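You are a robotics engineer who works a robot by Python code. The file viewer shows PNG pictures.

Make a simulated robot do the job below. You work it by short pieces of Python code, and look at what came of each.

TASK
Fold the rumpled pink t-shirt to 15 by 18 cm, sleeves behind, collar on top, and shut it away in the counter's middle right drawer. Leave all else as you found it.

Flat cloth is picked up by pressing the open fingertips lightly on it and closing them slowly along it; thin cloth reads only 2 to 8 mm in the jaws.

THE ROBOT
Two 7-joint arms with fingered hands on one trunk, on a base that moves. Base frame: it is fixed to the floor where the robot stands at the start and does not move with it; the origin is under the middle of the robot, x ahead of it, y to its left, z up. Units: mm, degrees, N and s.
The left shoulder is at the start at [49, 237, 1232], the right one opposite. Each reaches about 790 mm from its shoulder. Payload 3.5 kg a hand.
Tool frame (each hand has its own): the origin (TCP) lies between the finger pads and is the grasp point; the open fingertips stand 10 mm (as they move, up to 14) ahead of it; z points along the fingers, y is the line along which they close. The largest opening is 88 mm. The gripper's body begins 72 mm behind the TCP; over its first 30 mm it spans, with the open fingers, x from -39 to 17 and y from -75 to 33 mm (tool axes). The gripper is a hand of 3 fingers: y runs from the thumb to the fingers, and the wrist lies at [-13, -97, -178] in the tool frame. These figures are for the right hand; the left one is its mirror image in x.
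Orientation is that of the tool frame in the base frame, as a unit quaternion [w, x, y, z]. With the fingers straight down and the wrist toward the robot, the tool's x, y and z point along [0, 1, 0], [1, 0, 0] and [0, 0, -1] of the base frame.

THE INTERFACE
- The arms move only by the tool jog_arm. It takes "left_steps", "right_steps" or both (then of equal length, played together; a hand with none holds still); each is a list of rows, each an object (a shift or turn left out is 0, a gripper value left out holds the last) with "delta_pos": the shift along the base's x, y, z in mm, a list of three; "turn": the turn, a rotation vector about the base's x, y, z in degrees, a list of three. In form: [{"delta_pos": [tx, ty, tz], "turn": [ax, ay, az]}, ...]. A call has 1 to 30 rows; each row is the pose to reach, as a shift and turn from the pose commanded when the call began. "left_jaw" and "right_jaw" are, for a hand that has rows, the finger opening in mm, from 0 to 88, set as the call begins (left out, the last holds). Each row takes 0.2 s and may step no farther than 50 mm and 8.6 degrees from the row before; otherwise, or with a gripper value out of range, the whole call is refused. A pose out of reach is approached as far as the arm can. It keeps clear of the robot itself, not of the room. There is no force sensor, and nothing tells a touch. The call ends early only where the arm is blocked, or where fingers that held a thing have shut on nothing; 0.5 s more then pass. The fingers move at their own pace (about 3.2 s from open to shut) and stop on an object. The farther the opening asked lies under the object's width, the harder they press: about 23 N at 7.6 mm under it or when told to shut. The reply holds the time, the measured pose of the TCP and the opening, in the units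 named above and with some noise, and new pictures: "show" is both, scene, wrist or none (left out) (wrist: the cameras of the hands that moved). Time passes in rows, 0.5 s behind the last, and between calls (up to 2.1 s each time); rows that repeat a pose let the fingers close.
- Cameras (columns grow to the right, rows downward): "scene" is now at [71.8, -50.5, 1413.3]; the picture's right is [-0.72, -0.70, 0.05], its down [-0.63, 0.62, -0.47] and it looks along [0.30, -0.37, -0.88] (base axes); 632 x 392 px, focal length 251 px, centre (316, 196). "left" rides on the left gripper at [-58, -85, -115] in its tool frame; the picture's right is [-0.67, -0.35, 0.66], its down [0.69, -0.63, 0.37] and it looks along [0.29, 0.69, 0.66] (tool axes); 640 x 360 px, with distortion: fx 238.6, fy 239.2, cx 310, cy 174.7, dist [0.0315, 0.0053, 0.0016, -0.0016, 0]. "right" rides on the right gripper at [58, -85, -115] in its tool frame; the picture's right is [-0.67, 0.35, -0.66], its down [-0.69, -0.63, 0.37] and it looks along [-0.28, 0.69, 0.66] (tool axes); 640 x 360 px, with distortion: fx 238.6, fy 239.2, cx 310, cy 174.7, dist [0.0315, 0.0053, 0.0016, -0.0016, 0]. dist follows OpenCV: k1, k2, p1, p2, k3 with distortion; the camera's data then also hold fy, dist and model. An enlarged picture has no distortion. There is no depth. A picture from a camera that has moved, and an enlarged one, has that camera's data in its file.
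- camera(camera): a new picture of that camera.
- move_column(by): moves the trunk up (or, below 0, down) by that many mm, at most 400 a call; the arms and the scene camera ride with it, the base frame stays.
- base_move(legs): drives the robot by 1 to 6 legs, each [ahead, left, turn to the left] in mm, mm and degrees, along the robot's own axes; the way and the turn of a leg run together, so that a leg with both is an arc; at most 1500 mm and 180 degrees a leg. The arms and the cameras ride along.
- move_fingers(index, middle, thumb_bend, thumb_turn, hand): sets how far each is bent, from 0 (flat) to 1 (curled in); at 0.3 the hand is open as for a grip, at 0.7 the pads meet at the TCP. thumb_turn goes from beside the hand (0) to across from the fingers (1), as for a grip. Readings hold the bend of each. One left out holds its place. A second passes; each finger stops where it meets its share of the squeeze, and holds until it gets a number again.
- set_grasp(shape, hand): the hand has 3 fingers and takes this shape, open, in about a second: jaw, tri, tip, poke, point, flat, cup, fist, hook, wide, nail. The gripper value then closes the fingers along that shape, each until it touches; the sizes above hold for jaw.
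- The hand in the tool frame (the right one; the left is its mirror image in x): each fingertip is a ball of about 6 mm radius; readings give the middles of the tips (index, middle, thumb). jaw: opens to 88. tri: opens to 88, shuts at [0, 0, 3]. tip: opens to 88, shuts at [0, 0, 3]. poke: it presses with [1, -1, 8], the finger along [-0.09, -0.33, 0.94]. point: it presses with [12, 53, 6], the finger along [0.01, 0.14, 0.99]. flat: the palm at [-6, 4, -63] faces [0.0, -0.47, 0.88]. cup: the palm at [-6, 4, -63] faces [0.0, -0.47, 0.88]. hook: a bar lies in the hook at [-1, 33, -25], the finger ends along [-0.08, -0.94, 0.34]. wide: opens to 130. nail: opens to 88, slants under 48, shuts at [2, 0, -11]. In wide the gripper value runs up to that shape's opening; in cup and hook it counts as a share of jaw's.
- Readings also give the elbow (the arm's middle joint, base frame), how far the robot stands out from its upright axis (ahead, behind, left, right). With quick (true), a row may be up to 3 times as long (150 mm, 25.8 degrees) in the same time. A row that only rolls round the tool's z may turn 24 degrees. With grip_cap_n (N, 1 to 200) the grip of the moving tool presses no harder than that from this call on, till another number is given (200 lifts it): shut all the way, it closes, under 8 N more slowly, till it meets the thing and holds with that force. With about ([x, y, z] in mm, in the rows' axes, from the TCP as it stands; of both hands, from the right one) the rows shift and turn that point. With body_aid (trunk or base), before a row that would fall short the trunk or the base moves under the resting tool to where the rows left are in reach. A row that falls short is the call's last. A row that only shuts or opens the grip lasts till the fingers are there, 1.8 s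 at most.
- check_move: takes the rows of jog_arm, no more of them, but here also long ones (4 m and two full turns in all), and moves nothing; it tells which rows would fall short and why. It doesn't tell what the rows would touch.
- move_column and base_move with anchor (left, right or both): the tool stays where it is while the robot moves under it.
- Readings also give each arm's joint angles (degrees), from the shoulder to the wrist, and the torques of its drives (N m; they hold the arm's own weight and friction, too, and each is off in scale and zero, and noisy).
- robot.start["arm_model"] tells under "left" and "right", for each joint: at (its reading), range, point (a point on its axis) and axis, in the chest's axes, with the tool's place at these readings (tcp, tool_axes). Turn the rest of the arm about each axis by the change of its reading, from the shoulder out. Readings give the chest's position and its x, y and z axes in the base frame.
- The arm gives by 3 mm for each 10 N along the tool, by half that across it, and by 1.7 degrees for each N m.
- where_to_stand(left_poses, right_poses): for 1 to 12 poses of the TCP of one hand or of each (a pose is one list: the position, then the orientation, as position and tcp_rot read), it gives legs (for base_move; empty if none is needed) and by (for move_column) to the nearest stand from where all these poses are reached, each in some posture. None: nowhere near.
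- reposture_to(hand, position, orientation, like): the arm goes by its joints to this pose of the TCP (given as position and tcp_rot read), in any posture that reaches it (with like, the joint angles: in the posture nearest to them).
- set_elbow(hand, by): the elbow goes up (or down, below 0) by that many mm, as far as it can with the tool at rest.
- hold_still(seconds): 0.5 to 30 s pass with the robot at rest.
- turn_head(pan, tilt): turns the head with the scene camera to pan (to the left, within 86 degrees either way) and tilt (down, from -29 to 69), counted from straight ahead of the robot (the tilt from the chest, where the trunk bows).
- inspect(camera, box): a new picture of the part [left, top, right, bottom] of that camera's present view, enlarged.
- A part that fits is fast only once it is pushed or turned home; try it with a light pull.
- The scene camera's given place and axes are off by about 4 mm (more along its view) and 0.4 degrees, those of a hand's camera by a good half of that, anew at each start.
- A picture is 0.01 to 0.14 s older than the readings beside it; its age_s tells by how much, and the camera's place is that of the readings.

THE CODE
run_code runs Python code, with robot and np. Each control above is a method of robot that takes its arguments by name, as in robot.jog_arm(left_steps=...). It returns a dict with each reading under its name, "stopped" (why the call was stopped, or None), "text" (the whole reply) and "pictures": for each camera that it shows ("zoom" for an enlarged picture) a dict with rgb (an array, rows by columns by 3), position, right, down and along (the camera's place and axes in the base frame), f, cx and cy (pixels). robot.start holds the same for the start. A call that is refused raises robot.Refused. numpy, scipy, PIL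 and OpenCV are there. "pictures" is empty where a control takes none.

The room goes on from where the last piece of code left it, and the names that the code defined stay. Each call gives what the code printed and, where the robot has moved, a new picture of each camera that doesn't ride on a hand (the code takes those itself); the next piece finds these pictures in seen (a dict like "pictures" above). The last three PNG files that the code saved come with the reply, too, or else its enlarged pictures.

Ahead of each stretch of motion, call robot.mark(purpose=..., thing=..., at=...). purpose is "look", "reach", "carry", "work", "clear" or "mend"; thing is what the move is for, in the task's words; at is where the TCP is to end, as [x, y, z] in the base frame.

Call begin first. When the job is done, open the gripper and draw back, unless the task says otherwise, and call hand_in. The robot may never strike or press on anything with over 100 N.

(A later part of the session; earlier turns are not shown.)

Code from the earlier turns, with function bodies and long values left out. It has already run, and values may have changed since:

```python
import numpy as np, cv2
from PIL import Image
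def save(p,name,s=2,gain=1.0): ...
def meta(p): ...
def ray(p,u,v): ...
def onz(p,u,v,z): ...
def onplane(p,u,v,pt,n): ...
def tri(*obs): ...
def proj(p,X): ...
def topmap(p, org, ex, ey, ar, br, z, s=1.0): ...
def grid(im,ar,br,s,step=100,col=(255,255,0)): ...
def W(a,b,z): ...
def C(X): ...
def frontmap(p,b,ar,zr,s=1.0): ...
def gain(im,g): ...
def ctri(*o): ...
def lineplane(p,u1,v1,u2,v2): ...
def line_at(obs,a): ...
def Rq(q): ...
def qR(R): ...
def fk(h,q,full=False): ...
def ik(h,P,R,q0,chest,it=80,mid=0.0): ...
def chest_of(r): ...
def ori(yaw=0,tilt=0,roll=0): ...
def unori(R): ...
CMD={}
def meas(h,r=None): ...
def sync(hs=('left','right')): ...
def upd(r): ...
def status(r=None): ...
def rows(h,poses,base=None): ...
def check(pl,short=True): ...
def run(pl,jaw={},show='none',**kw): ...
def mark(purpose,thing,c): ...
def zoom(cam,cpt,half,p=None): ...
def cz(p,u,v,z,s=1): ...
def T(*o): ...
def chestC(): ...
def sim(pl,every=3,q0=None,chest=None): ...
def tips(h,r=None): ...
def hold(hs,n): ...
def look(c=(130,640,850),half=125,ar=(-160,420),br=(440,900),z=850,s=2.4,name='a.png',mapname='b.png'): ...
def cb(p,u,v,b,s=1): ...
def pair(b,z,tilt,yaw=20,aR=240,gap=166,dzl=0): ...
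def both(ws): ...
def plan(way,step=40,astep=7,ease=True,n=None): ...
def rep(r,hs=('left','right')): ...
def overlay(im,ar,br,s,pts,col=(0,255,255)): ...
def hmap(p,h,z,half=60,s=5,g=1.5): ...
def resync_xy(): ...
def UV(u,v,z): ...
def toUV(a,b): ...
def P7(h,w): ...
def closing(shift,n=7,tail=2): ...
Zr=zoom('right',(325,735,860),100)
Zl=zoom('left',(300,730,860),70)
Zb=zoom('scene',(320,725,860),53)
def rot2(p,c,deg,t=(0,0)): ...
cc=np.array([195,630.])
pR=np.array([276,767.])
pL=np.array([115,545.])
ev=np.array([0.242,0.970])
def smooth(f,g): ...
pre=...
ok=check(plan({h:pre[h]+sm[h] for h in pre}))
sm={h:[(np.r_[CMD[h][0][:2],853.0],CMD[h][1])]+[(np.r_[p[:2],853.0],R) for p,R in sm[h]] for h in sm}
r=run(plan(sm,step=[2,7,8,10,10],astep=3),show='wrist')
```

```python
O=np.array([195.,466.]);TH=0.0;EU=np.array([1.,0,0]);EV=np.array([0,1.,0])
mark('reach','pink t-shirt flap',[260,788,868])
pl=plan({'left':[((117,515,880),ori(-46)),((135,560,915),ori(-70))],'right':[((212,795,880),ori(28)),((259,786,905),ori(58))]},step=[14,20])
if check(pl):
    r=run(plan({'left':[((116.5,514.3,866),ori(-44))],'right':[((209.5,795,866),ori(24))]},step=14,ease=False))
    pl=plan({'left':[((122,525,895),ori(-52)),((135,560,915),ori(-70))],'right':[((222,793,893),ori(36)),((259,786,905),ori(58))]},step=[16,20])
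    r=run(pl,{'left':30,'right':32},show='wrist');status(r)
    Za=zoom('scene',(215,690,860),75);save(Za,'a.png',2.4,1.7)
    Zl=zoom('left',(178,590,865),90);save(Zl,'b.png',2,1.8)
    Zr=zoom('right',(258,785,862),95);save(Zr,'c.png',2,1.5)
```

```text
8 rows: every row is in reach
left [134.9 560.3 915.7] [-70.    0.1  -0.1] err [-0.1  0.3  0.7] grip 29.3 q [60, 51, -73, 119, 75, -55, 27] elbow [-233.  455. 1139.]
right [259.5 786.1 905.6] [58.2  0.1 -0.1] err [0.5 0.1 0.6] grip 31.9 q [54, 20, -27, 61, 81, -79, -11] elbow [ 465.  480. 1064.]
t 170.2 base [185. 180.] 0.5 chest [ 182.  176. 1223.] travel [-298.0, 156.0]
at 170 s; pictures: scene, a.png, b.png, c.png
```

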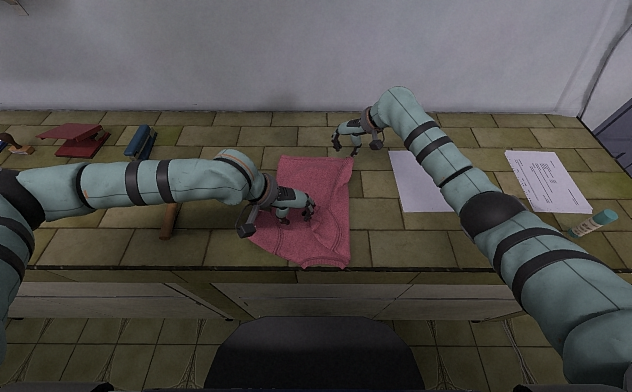

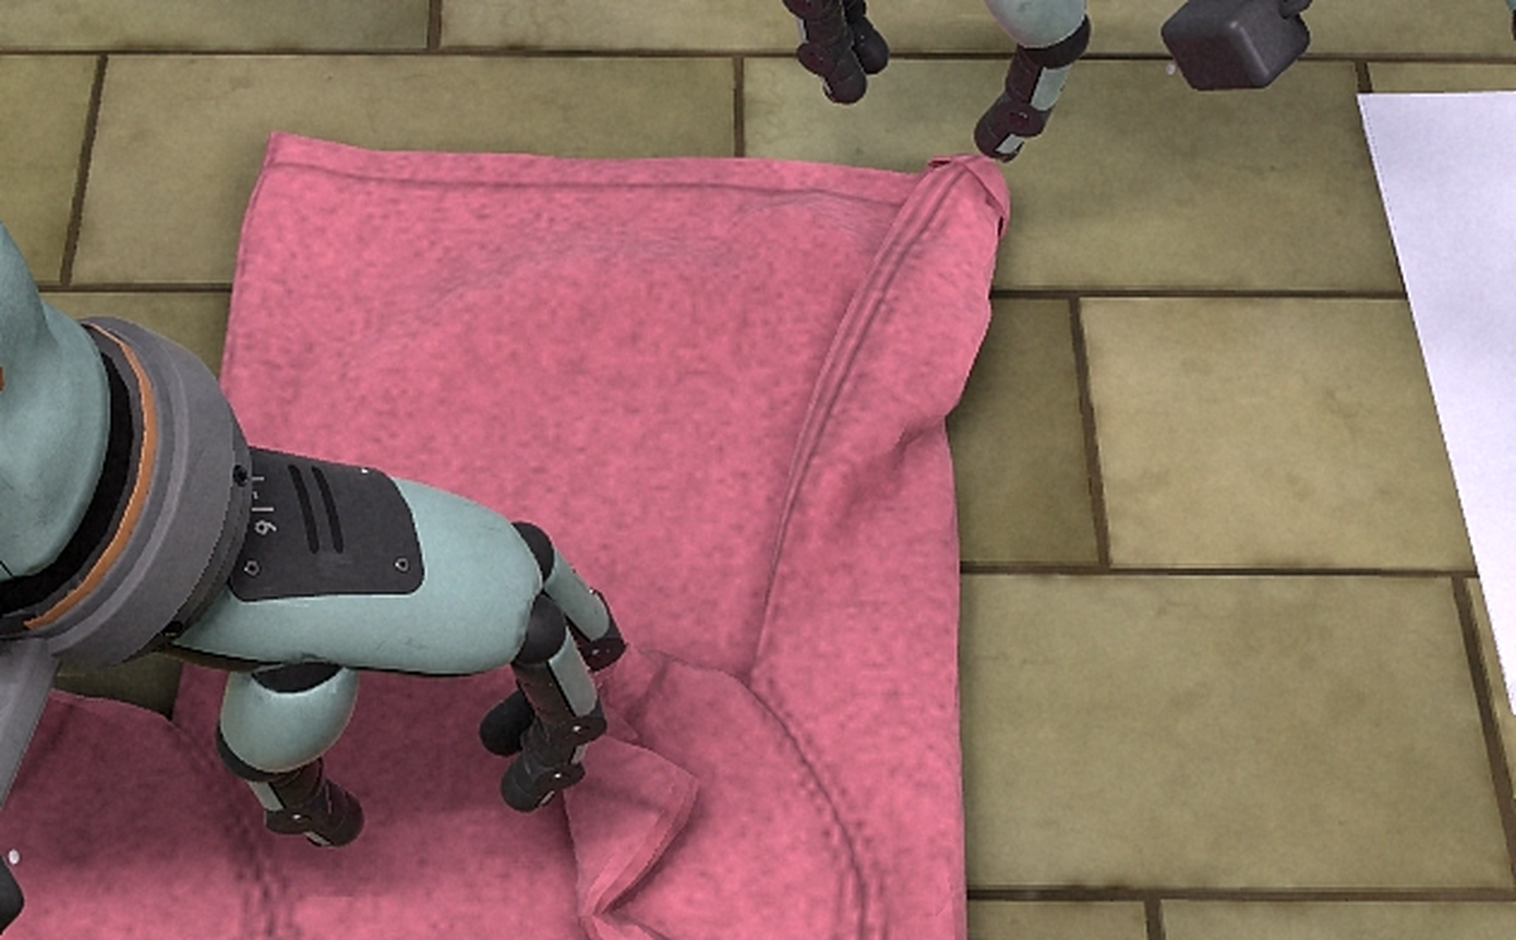

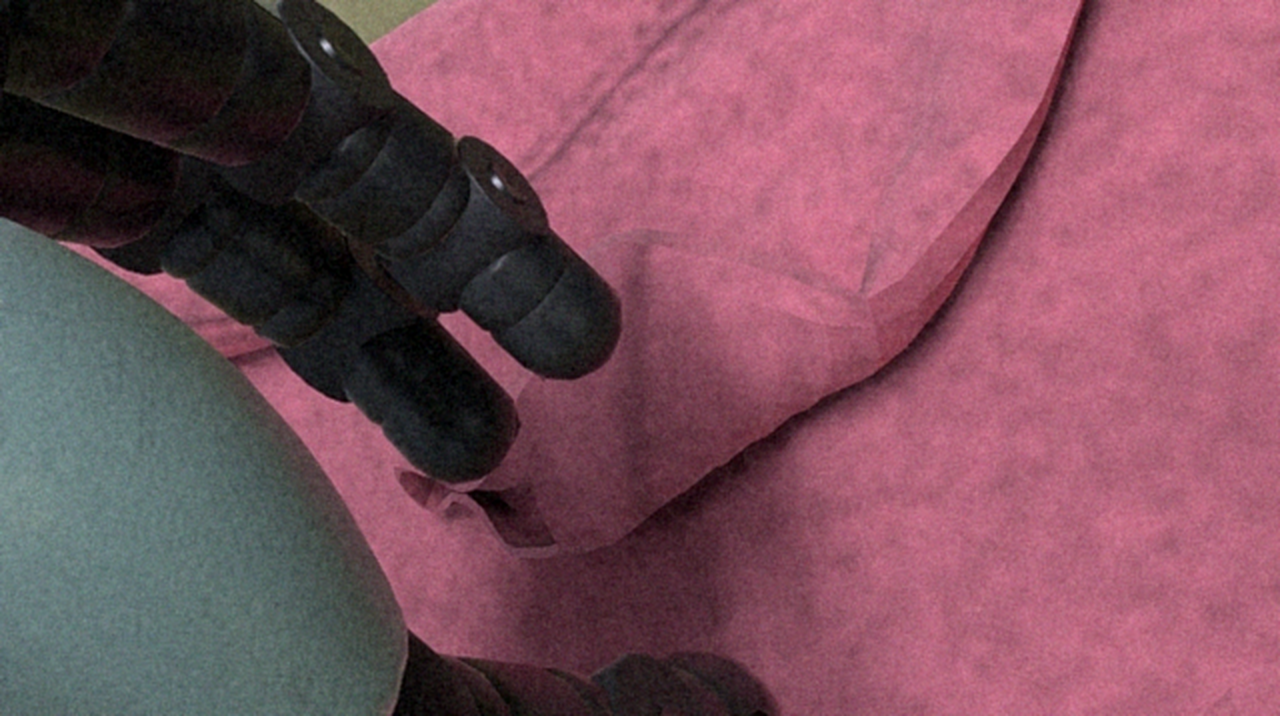

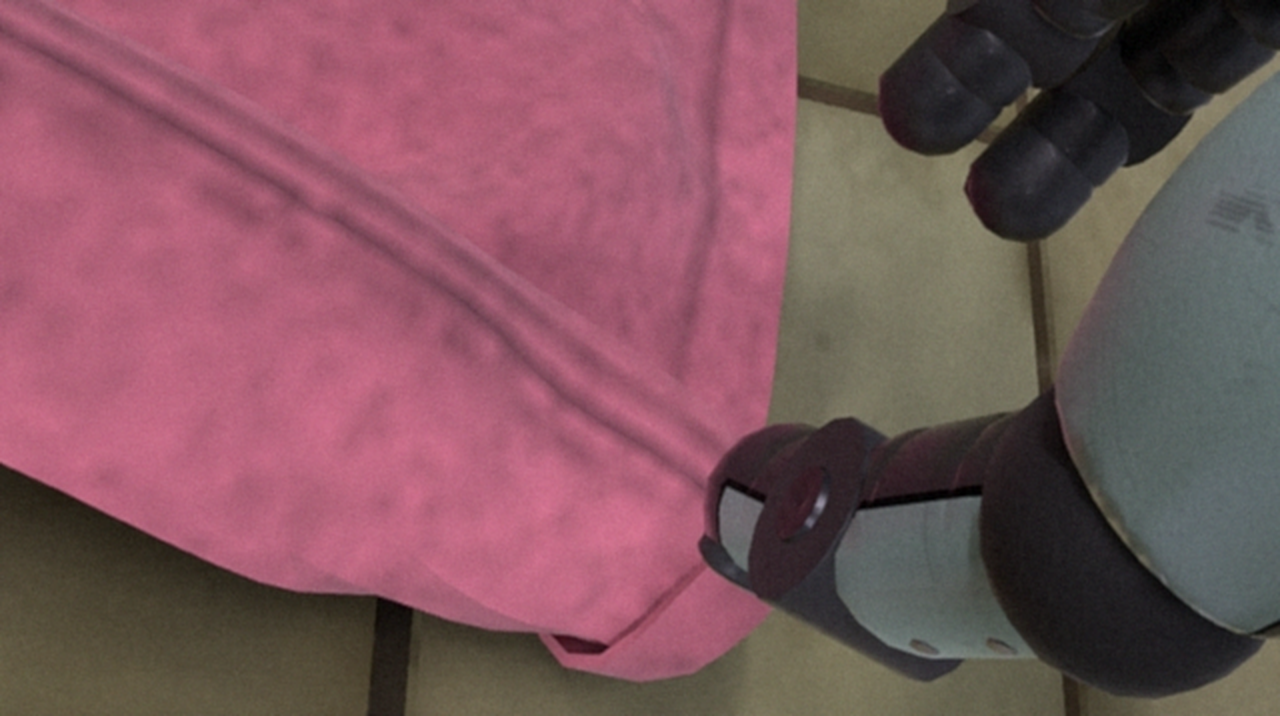

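```python
def curve3(pA,ptsA,sA,pB,ptsB,sB,zr=(845,905)):
    B=np.array(ptsB,float)/sB;t=np.linspace(0,1,60)
    Bd=np.vstack([B[i]+np.outer(t,B[i+1]-B[i]) for i in range(len(B)-1)]);out=[]
    for u,v in ptsA:
        best=None
        for z in np.arange(*zr,0.5):
            X=onz(pA,u/sA,v/sA,z);d=np.linalg.norm(Bd-proj(pB,X),axis=1).min()
            if best is None or d<best[0]: best=(d,C(X).round(1))
        out.append((best[1].tolist(),round(best[0],1)))
    return out
print(curve3(Za,[(950,185),(915,228),(872,290),(833,375)],2.4,Zr,[(0,30),(300,190),(500,325),(600,410),(705,480)],2))
print('cuff edge end',T((Za,1001,232,2.4),(Zr,545,638,2)))
print('dog-ear',T((Za,697,778,2.4),(Zl,640,232,2)),T((Za,592,915,2.4),(Zl,868,297,2)))
print('sleeve under corner',T((Za,627,645,2.4),(Zl,398,468,2)))
```

```text
[([270.0, 785.4, 869.5], np.float64(0.4)), ([260.4, 777.7, 859.5], np.float64(0.5)), ([247.3, 757.5, 855.5], np.float64(0.6)), ([235.0, 727.2, 854.5], np.float64(0.5))]
cuff edge end (array([286. , 779.1, 856.2]), [0.5, 0.5])
dog-ear (array([195.6, 588.5, 867. ]), [2.3, 2.3]) (array([170. , 553.6, 868.3]), [0.7, 0.7])
sleeve under corner (array([177.1, 630. , 868.7]), [1.4, 1.4])
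at 170 s; pictures: none, as the robot has not moved
```

```python
pl=plan({'left':[((90,680,925),ori(-76)),((67,768,888),ori(-80))]},step=36)
if check(pl):
    mark('reach','pink t-shirt left side',[67,768,854])
    r=run(pl,show='wrist');status(r)
    Zl=zoom('left',(255,765,862),60);save(Zl,'a.png',2,1.9)
    Zl2=zoom('left',(67,768,852),110);Image.fromarray(hmap(Zl2,'left',851,g=1.8)).save('b.png')
    Zr=zoom('right',(255,770,862),110);save(Zr,'c.png',2,1.5)
```

```text
8 rows: every row is in reach
left [ 66.9 768.6 888.5] [-79.9   0.1  -0.1] err [-0.1  0.6  0.5] grip 29.3 q [67, 32, -62, 50, 125, -70, -45] elbow [-138.  502. 1130.]
right [259.6 785.9 905.4] [58.1  0.1 -0.1] err [ 0.6 -0.1  0.4] grip 31.9 q [54, 20, -27, 61, 81, -79, -10] elbow [ 465.  479. 1064.]
t 172.4 base [184. 180.] 0.5 chest [ 182.  176. 1223.] travel [-298.0, 156.0]
at 172 s; pictures: scene, a.png, b.png, c.png
```

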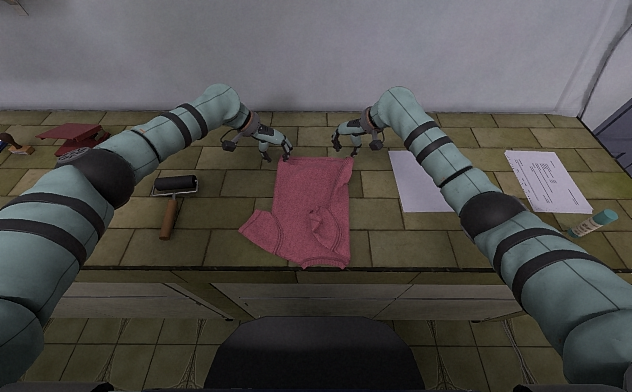

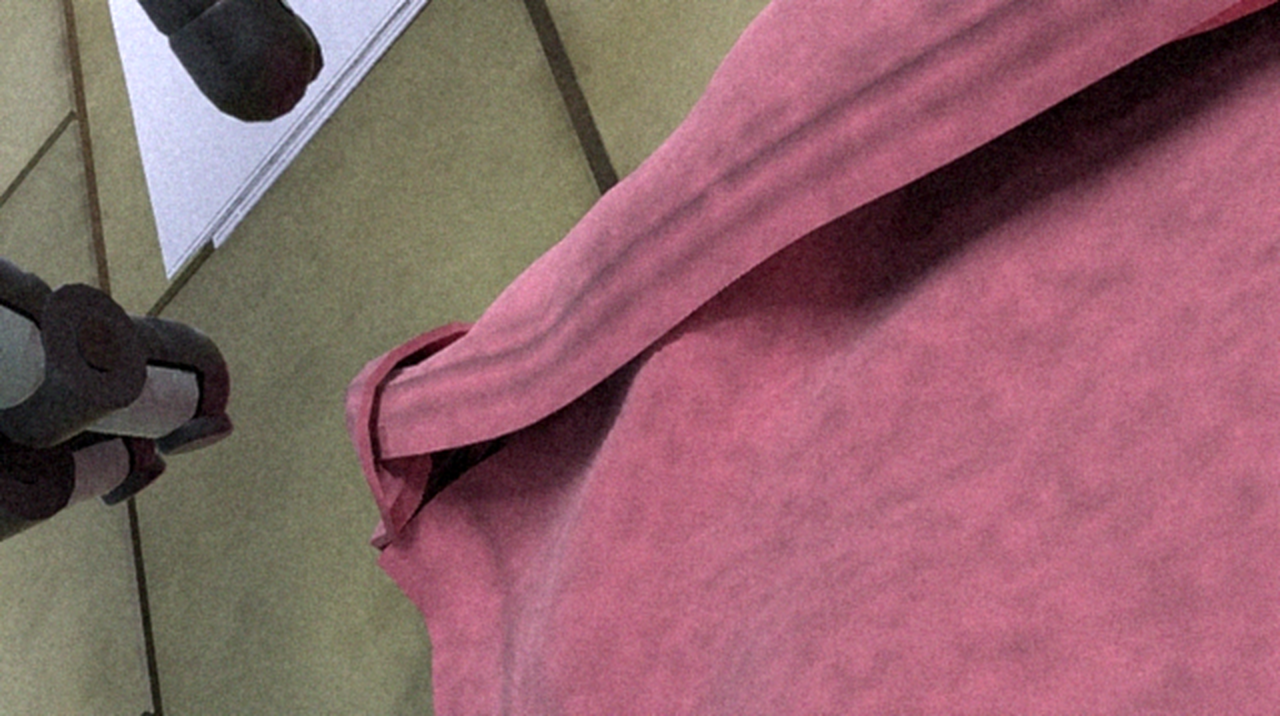

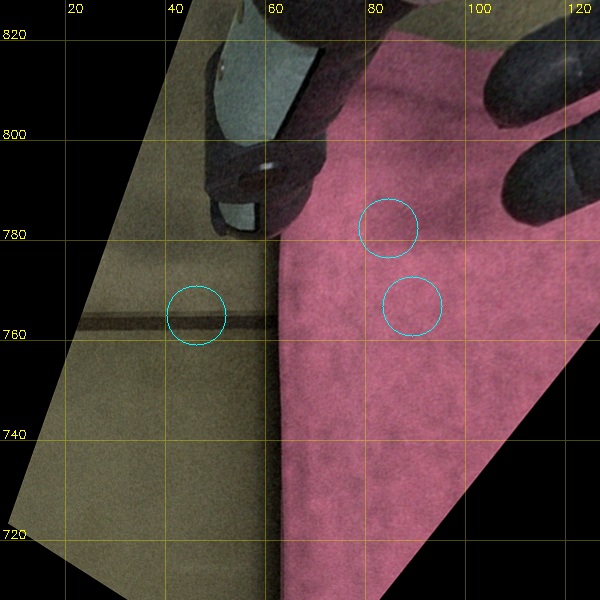

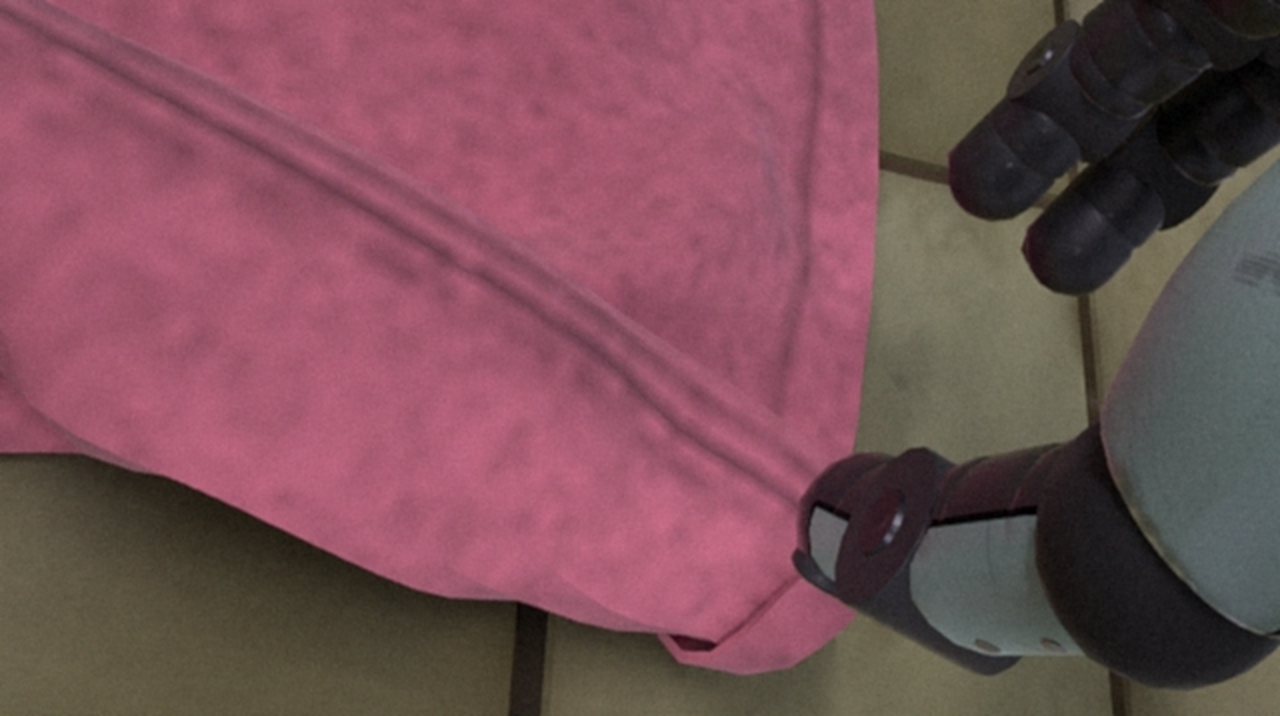

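```python
print(curve3(Zl,[(400,405),(480,370),(545,325),(620,245),(720,175),(850,95)],2,Zr,[(0,8),(250,140),(470,265),(620,370),(720,450),(800,505),(880,560)],2))
print(curve3(Zl,[(400,405),(480,370),(545,325),(620,245),(720,175),(850,95)],2,Za,[(965,168),(950,185),(915,228),(872,290),(833,375),(800,470)],2.4))
print('hem gap',T((Zl,378,548,2),(Za,929,166,2.4)))
```

```text
[([274.5, 794.0, 870.0], np.float64(1.6)), ([268.8, 782.6, 868.5], np.float64(1.2)), ([262.8, 771.9, 869.5], np.float64(0.8)), ([257.0, 758.1, 872.5], np.float64(0.5)), ([250.7, 744.1, 873.0], np.float64(1.8)), ([243.5, 728.1, 872.5], np.float64(1.2))]
[([274.5, 794.0, 870.0], np.float64(2.7)), ([267.8, 782.3, 869.0], np.float64(0.1)), ([260.8, 771.3, 870.5], np.float64(0.4)), ([254.0, 757.4, 874.0], np.float64(0.0)), ([246.7, 743.3, 875.0], np.float64(0.6)), ([239.7, 727.6, 874.5], np.float64(0.2))]
hem gap (array([265.9, 804.7, 861.5]), [3.2, 3.2])
at 172 s; pictures: none, as the robot has not moved
```

```python
mark('mend','pink t-shirt flap',[232,766,867])
r=run(plan({'left':[((66,770,866),ori(-82)),((66,770,853.8),ori(-82))],'right':[((260,765,884),ori(63)),((260,764,869.5),ori(63))]},step=[14,8]));rep(r)
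r=run(closing({'left':14*EU,'right':-4*EU}),{'left':0,'right':0});print(r['left_fingertips'],r['right_fingertips'])
pl=plan({'right':[((245,766,873),ori(63)),((230,768,868),ori(64))]},step=8)
if check(pl): r=run(pl,show='wrist');status(r)
Za=zoom('scene',(190,740,860),65);save(Za,'a.png',2.2,1.7)
Zl=zoom('left',(80,770,856),110);save(Zl,'b.png',1.6,1.8)
Zr=zoom('right',(235,770,862),110);save(Zr,'c.png',1.6,1.5)
```

```text
left cmdz 853.8 err [0.7 0.6 2. ] w 30.4 tipz [853.4 853.3 854.1] tq [13.14, 3.5, 1.25, 0.95, -0.22, -0.19, 0.03]
right cmdz 869.5 err [ 0.1 -1.   0.8] w 31.9 tipz [867.8 865.7 868.6] tq [14.98, 3.57, 3.89, 3.31, 0.18, 0.14, 0.03]
[[-5.1, 2.9, 2.9], [8.6, -0.2, 3.2], [0.4, -7.9, 4.1]] [[4.6, -0.5, 3.0], [-9.6, -0.3, 3.8], [-0.6, -4.2, 4.2]]
5 rows: every row is in reach
left [ 80.5 771.1 855.8] [-81.8   0.2   0.1] err [0.5 1.1 2. ] grip 0.0 q [66, 25, -60, 38, 125, -70, -53] elbow [-103.  503. 1114.]
right [229.8 767.1 868.8] [64.  -0.   0.1] err [-0.2 -0.9  0.8] grip 0.0 q [53, 16, -28, 57, 80, -76, -18] elbow [ 446.  475. 1052.]
t 178.5 base [185. 180.] 0.5 chest [ 182.  175. 1223.] travel [-298.0, 156.0]
at 179 s; pictures: scene, a.png, b.png, c.png
```

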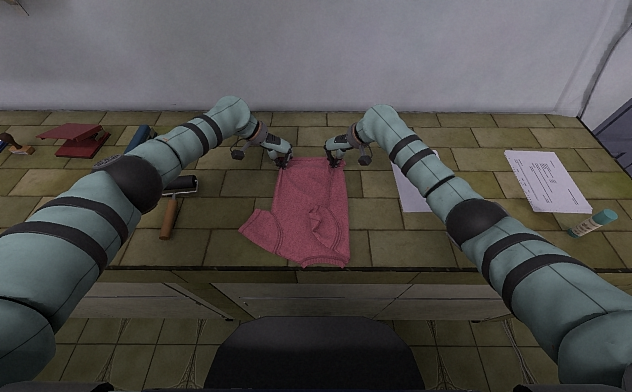

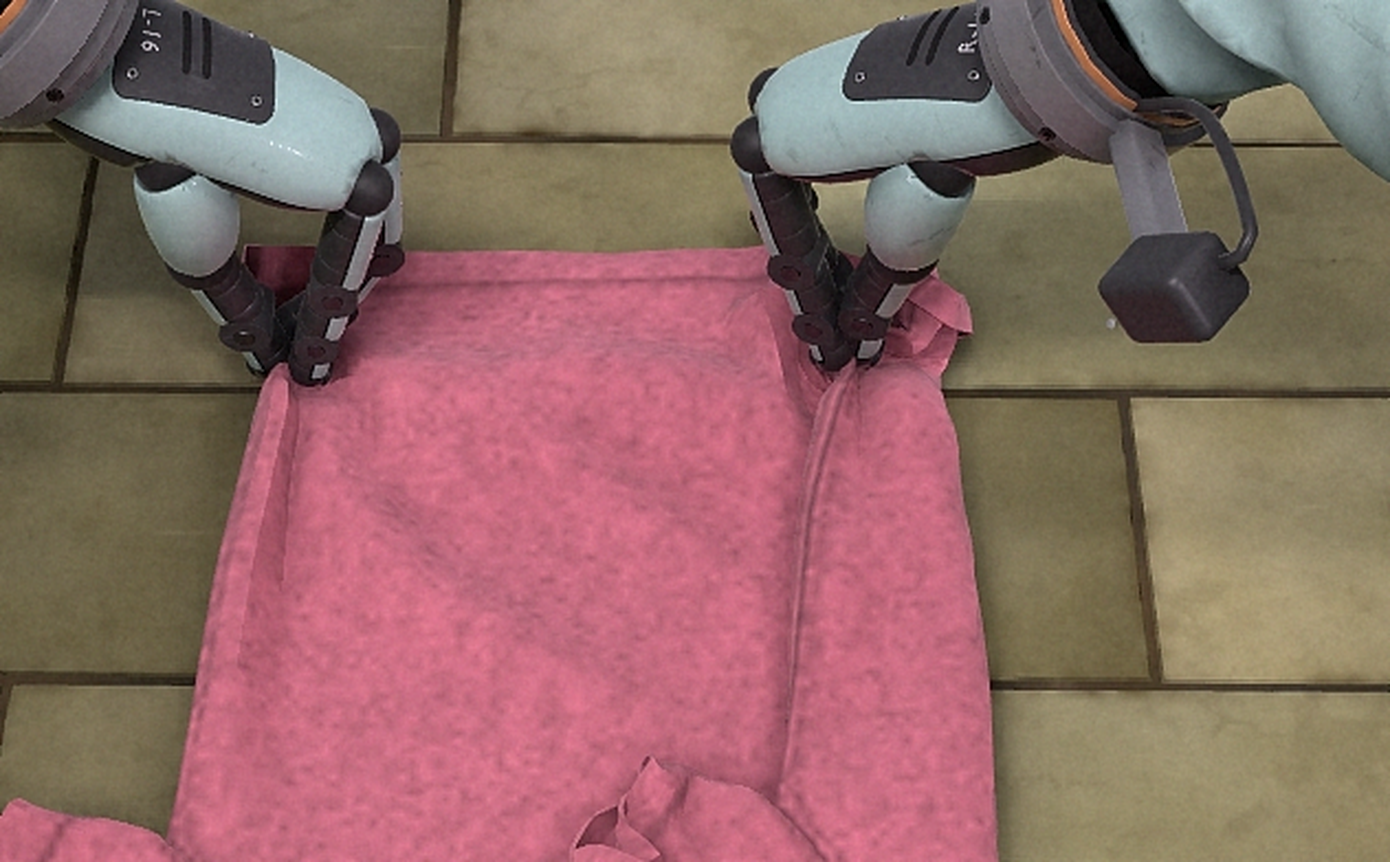

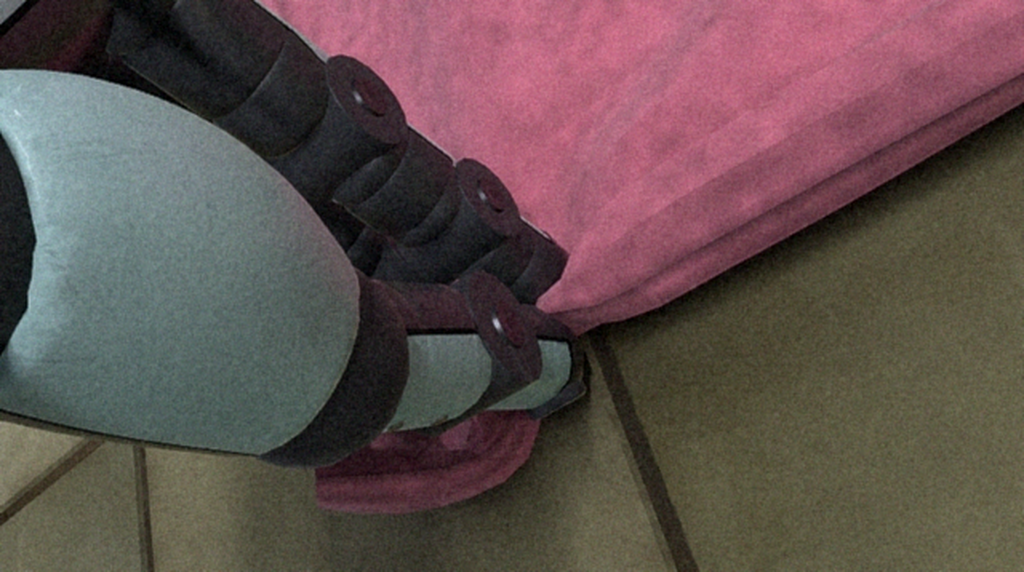

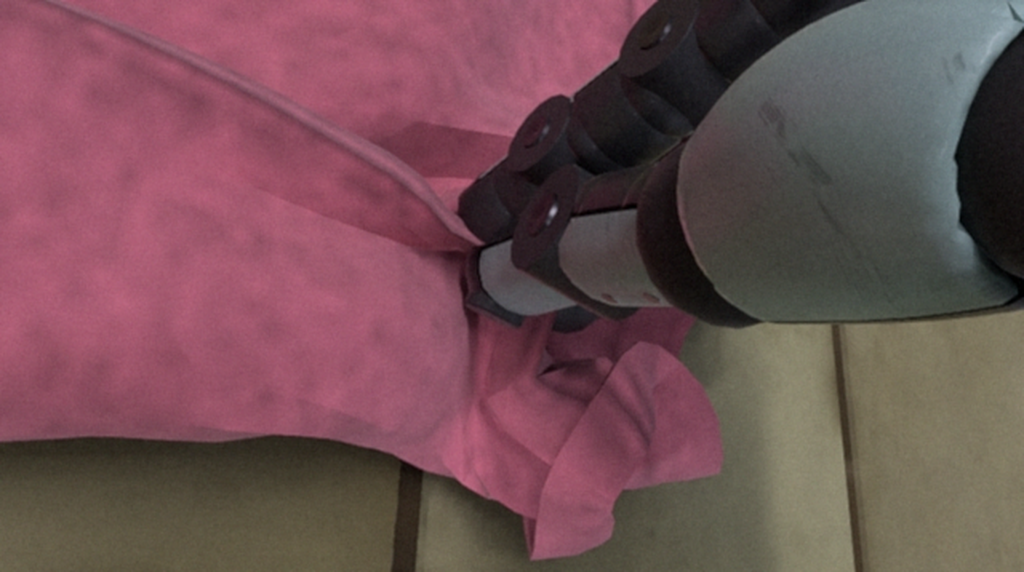

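```python
mark('clear','pink t-shirt flap',[228,760,925])
r=run(plan({'right':[((230,768,872),ori(64))]},step=5,ease=False),{'right':24})
r=run(hold(['right'],1),{'right':24})
r=run(plan({'right':[((228,764,930),ori(64))]},step=16),show='wrist');status(r)
Za=zoom('scene',(190,740,860),65);save(Za,'a.png',2.2,1.7)
Zr=zoom('right',(245,780,862),100);save(Zr,'c.png',1.6,1.5)
```

```text
left [ 80.5 771.  855.8] [-81.8   0.2   0.1] err [0.5 1.  2. ] grip 0.0 q [66, 25, -60, 38, 125, -70, -53] elbow [-103.  503. 1114.]
right [228.6 763.6 930.8] [64.  -0.   0.1] err [ 0.6 -0.4  0.8] grip 24.3 q [55, 19, -28, 67, 84, -85, -7] elbow [ 461.  483. 1067.]
t 181.1 base [185. 180.] 0.5 chest [ 182.  175. 1223.] travel [-298.0, 156.0]
at 181 s; pictures: scene, a.png, c.png
```

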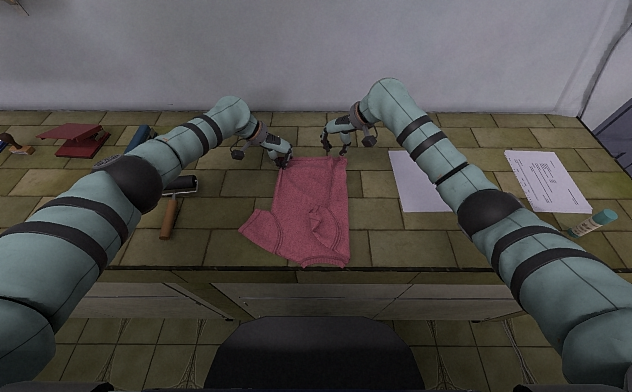

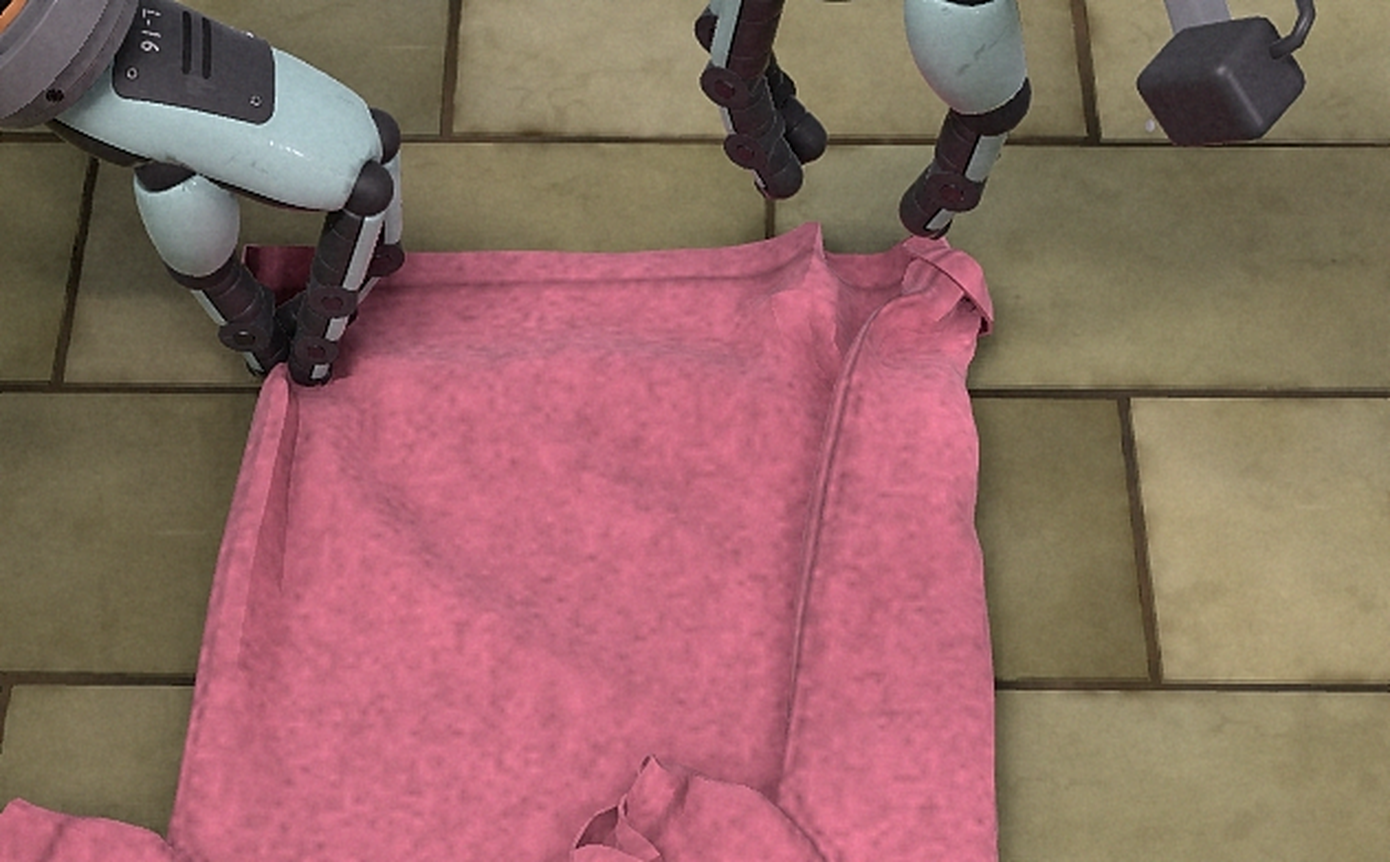

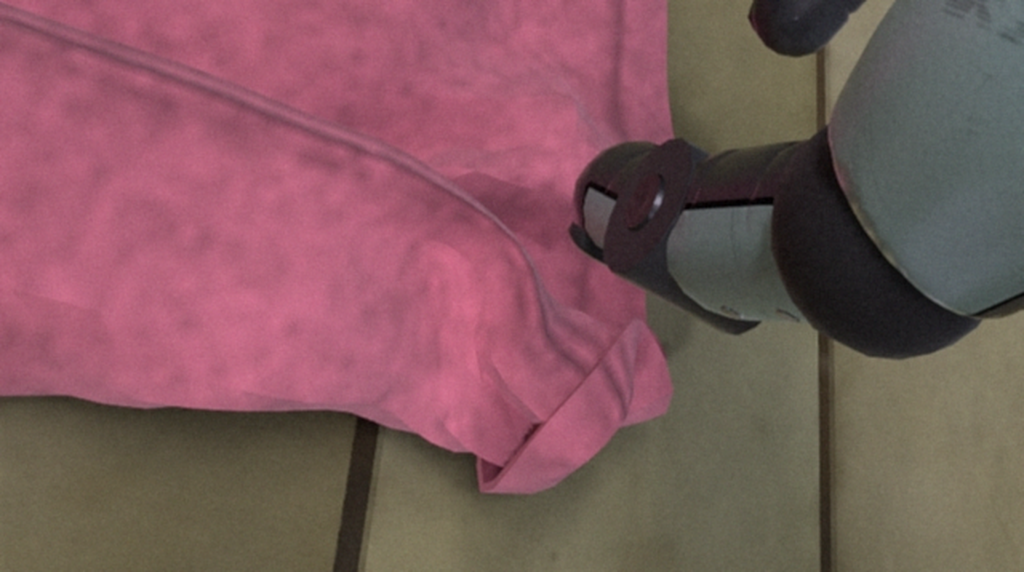

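```python
Zm=look((150,640,850),115,ar=(-40,320),br=(440,840),z=852,s=2.8,name='c.png')
pre={'right':[((120,640,935),ori(68)),((11,588,885),ori(74))]}
fl={'right':[((11,588,854),ori(74)),((40,586,900),ori(76,3)),((110,586,945),ori(80,12)),((170,586,922),ori(82,21)),((197,586,892),ori(82,25))],
    'left':[CMD['left'],((88,771,876),ori(-80,-2)),((113,771,892),ori(-78,-5)),((137,771,886),ori(-75,-8)),((148,771,875),ori(-72,-10))]}
pf=plan({'right':pre['right']+fl['right'],'left':[CMD['left']]*2+fl['left']});ok=check(pf)
```

```text
16 rows: every row is in reach
at 181 s; pictures: scene, c.png, b.png
```

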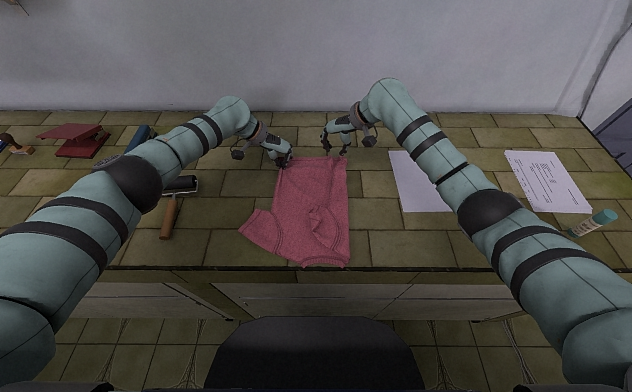

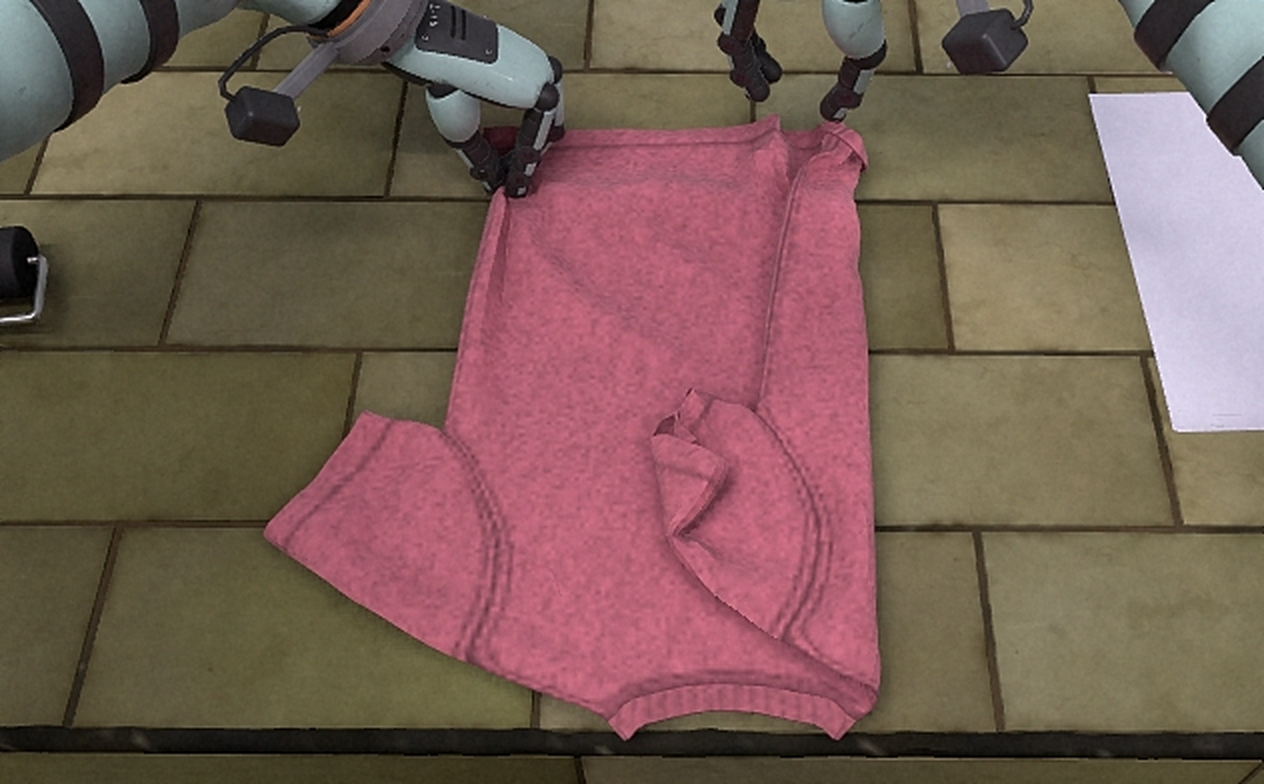

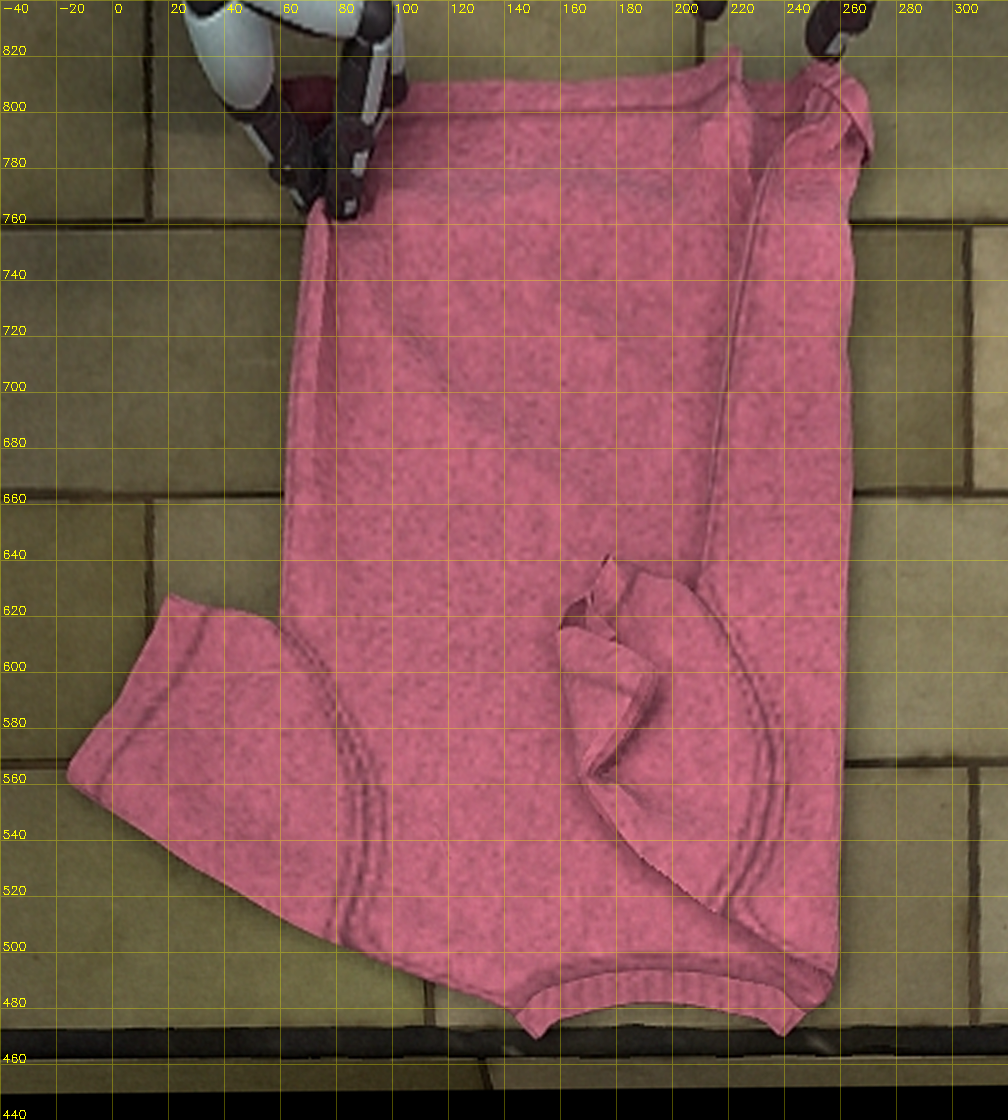

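```python
import inspect as _i
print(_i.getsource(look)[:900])
p=robot.camera(camera='scene')['pictures']['scene'];save(p,'s.png',2,1.3)
Z=look((140,640,850),130,(-60,340),(440,860),850,2.2,'z.png','m.png')
```

```text
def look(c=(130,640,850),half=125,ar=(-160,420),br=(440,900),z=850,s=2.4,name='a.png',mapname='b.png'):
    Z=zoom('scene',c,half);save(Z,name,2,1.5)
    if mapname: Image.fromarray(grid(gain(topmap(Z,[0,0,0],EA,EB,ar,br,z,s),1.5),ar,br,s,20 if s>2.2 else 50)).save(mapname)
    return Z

at 181 s; pictures: s.png, z.png, m.png
```

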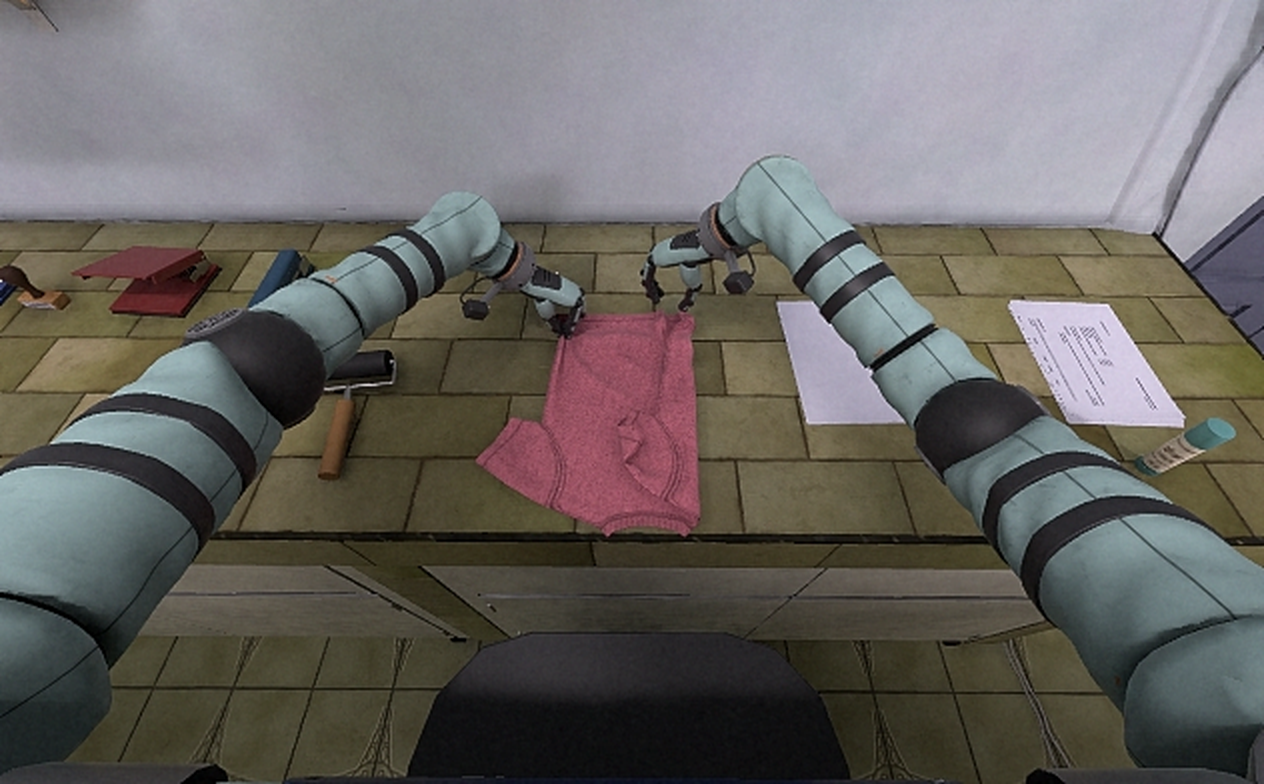

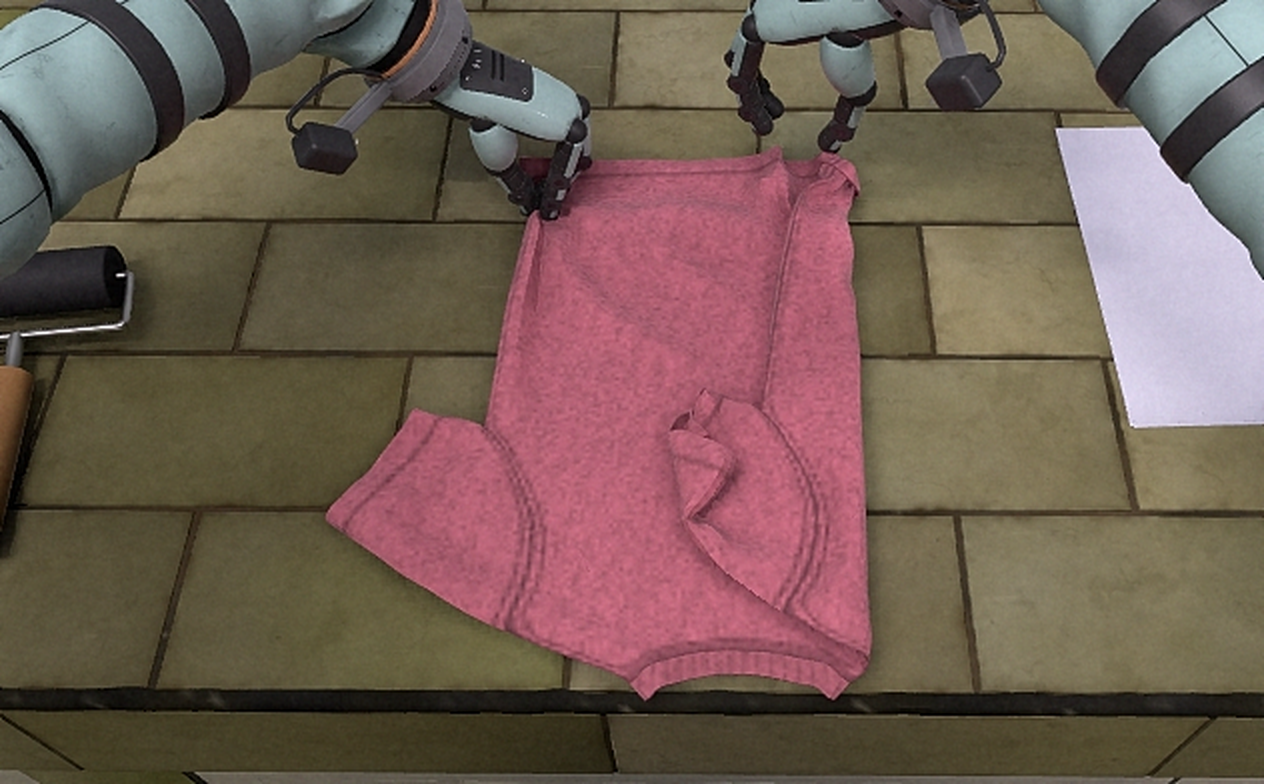

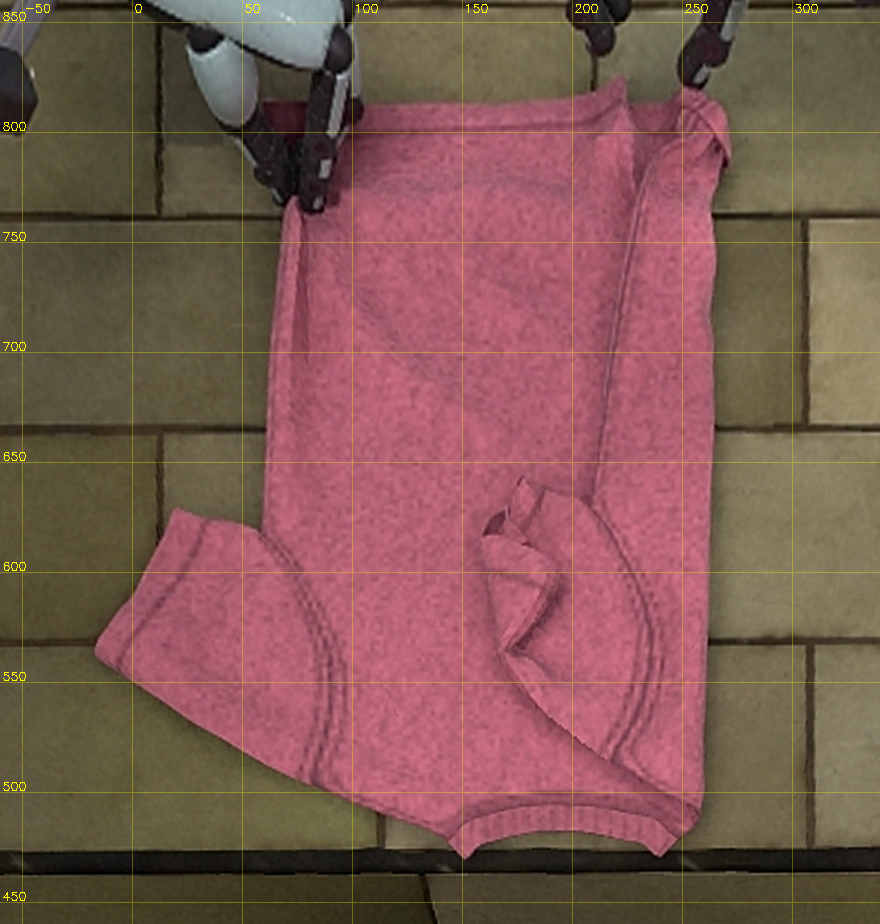

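```python
mark('reach','left sleeve cuff of the t-shirt',(11,588,854))
pl=plan(pre,step=[45,35])
check(pl)
r=run(pl,{'right':30});status(r)
print(tips('right'))
Zr=zoom('right',(5,590,848),110);save(Zr,'w.png',2,1.5)
Image.fromarray(hmap(Zr,'right',848)).save('m.png')
Z=look((60,640,850),130,name='z.png',mapname=None)
```

```text
9 rows: every row is in reach
left [ 79.8 771.  855.8] [-81.8   0.2   0.1] err [-0.2  1.   2. ] grip 0.0 q [66, 25, -60, 38, 125, -70, -53] elbow [-103.  503. 1114.]
right [ 10.9 587.9 885.6] [74.   0.  -0.1] err [-0.1 -0.1  0.6] grip 28.9 q [55, 4, -57, 79, 67, -73, 18] elbow [ 374.  465. 1041.]
t 184.0 base [185. 180.] 0.5 chest [ 182.  175. 1222.] travel [-298.0, 156.0]
[[-10.5 589.8 882.9]
 [ -6.5 603.5 883.1]
 [ 31.2 582.3 883.6]]
at 184 s; pictures: scene, w.png, m.png, z.png
```

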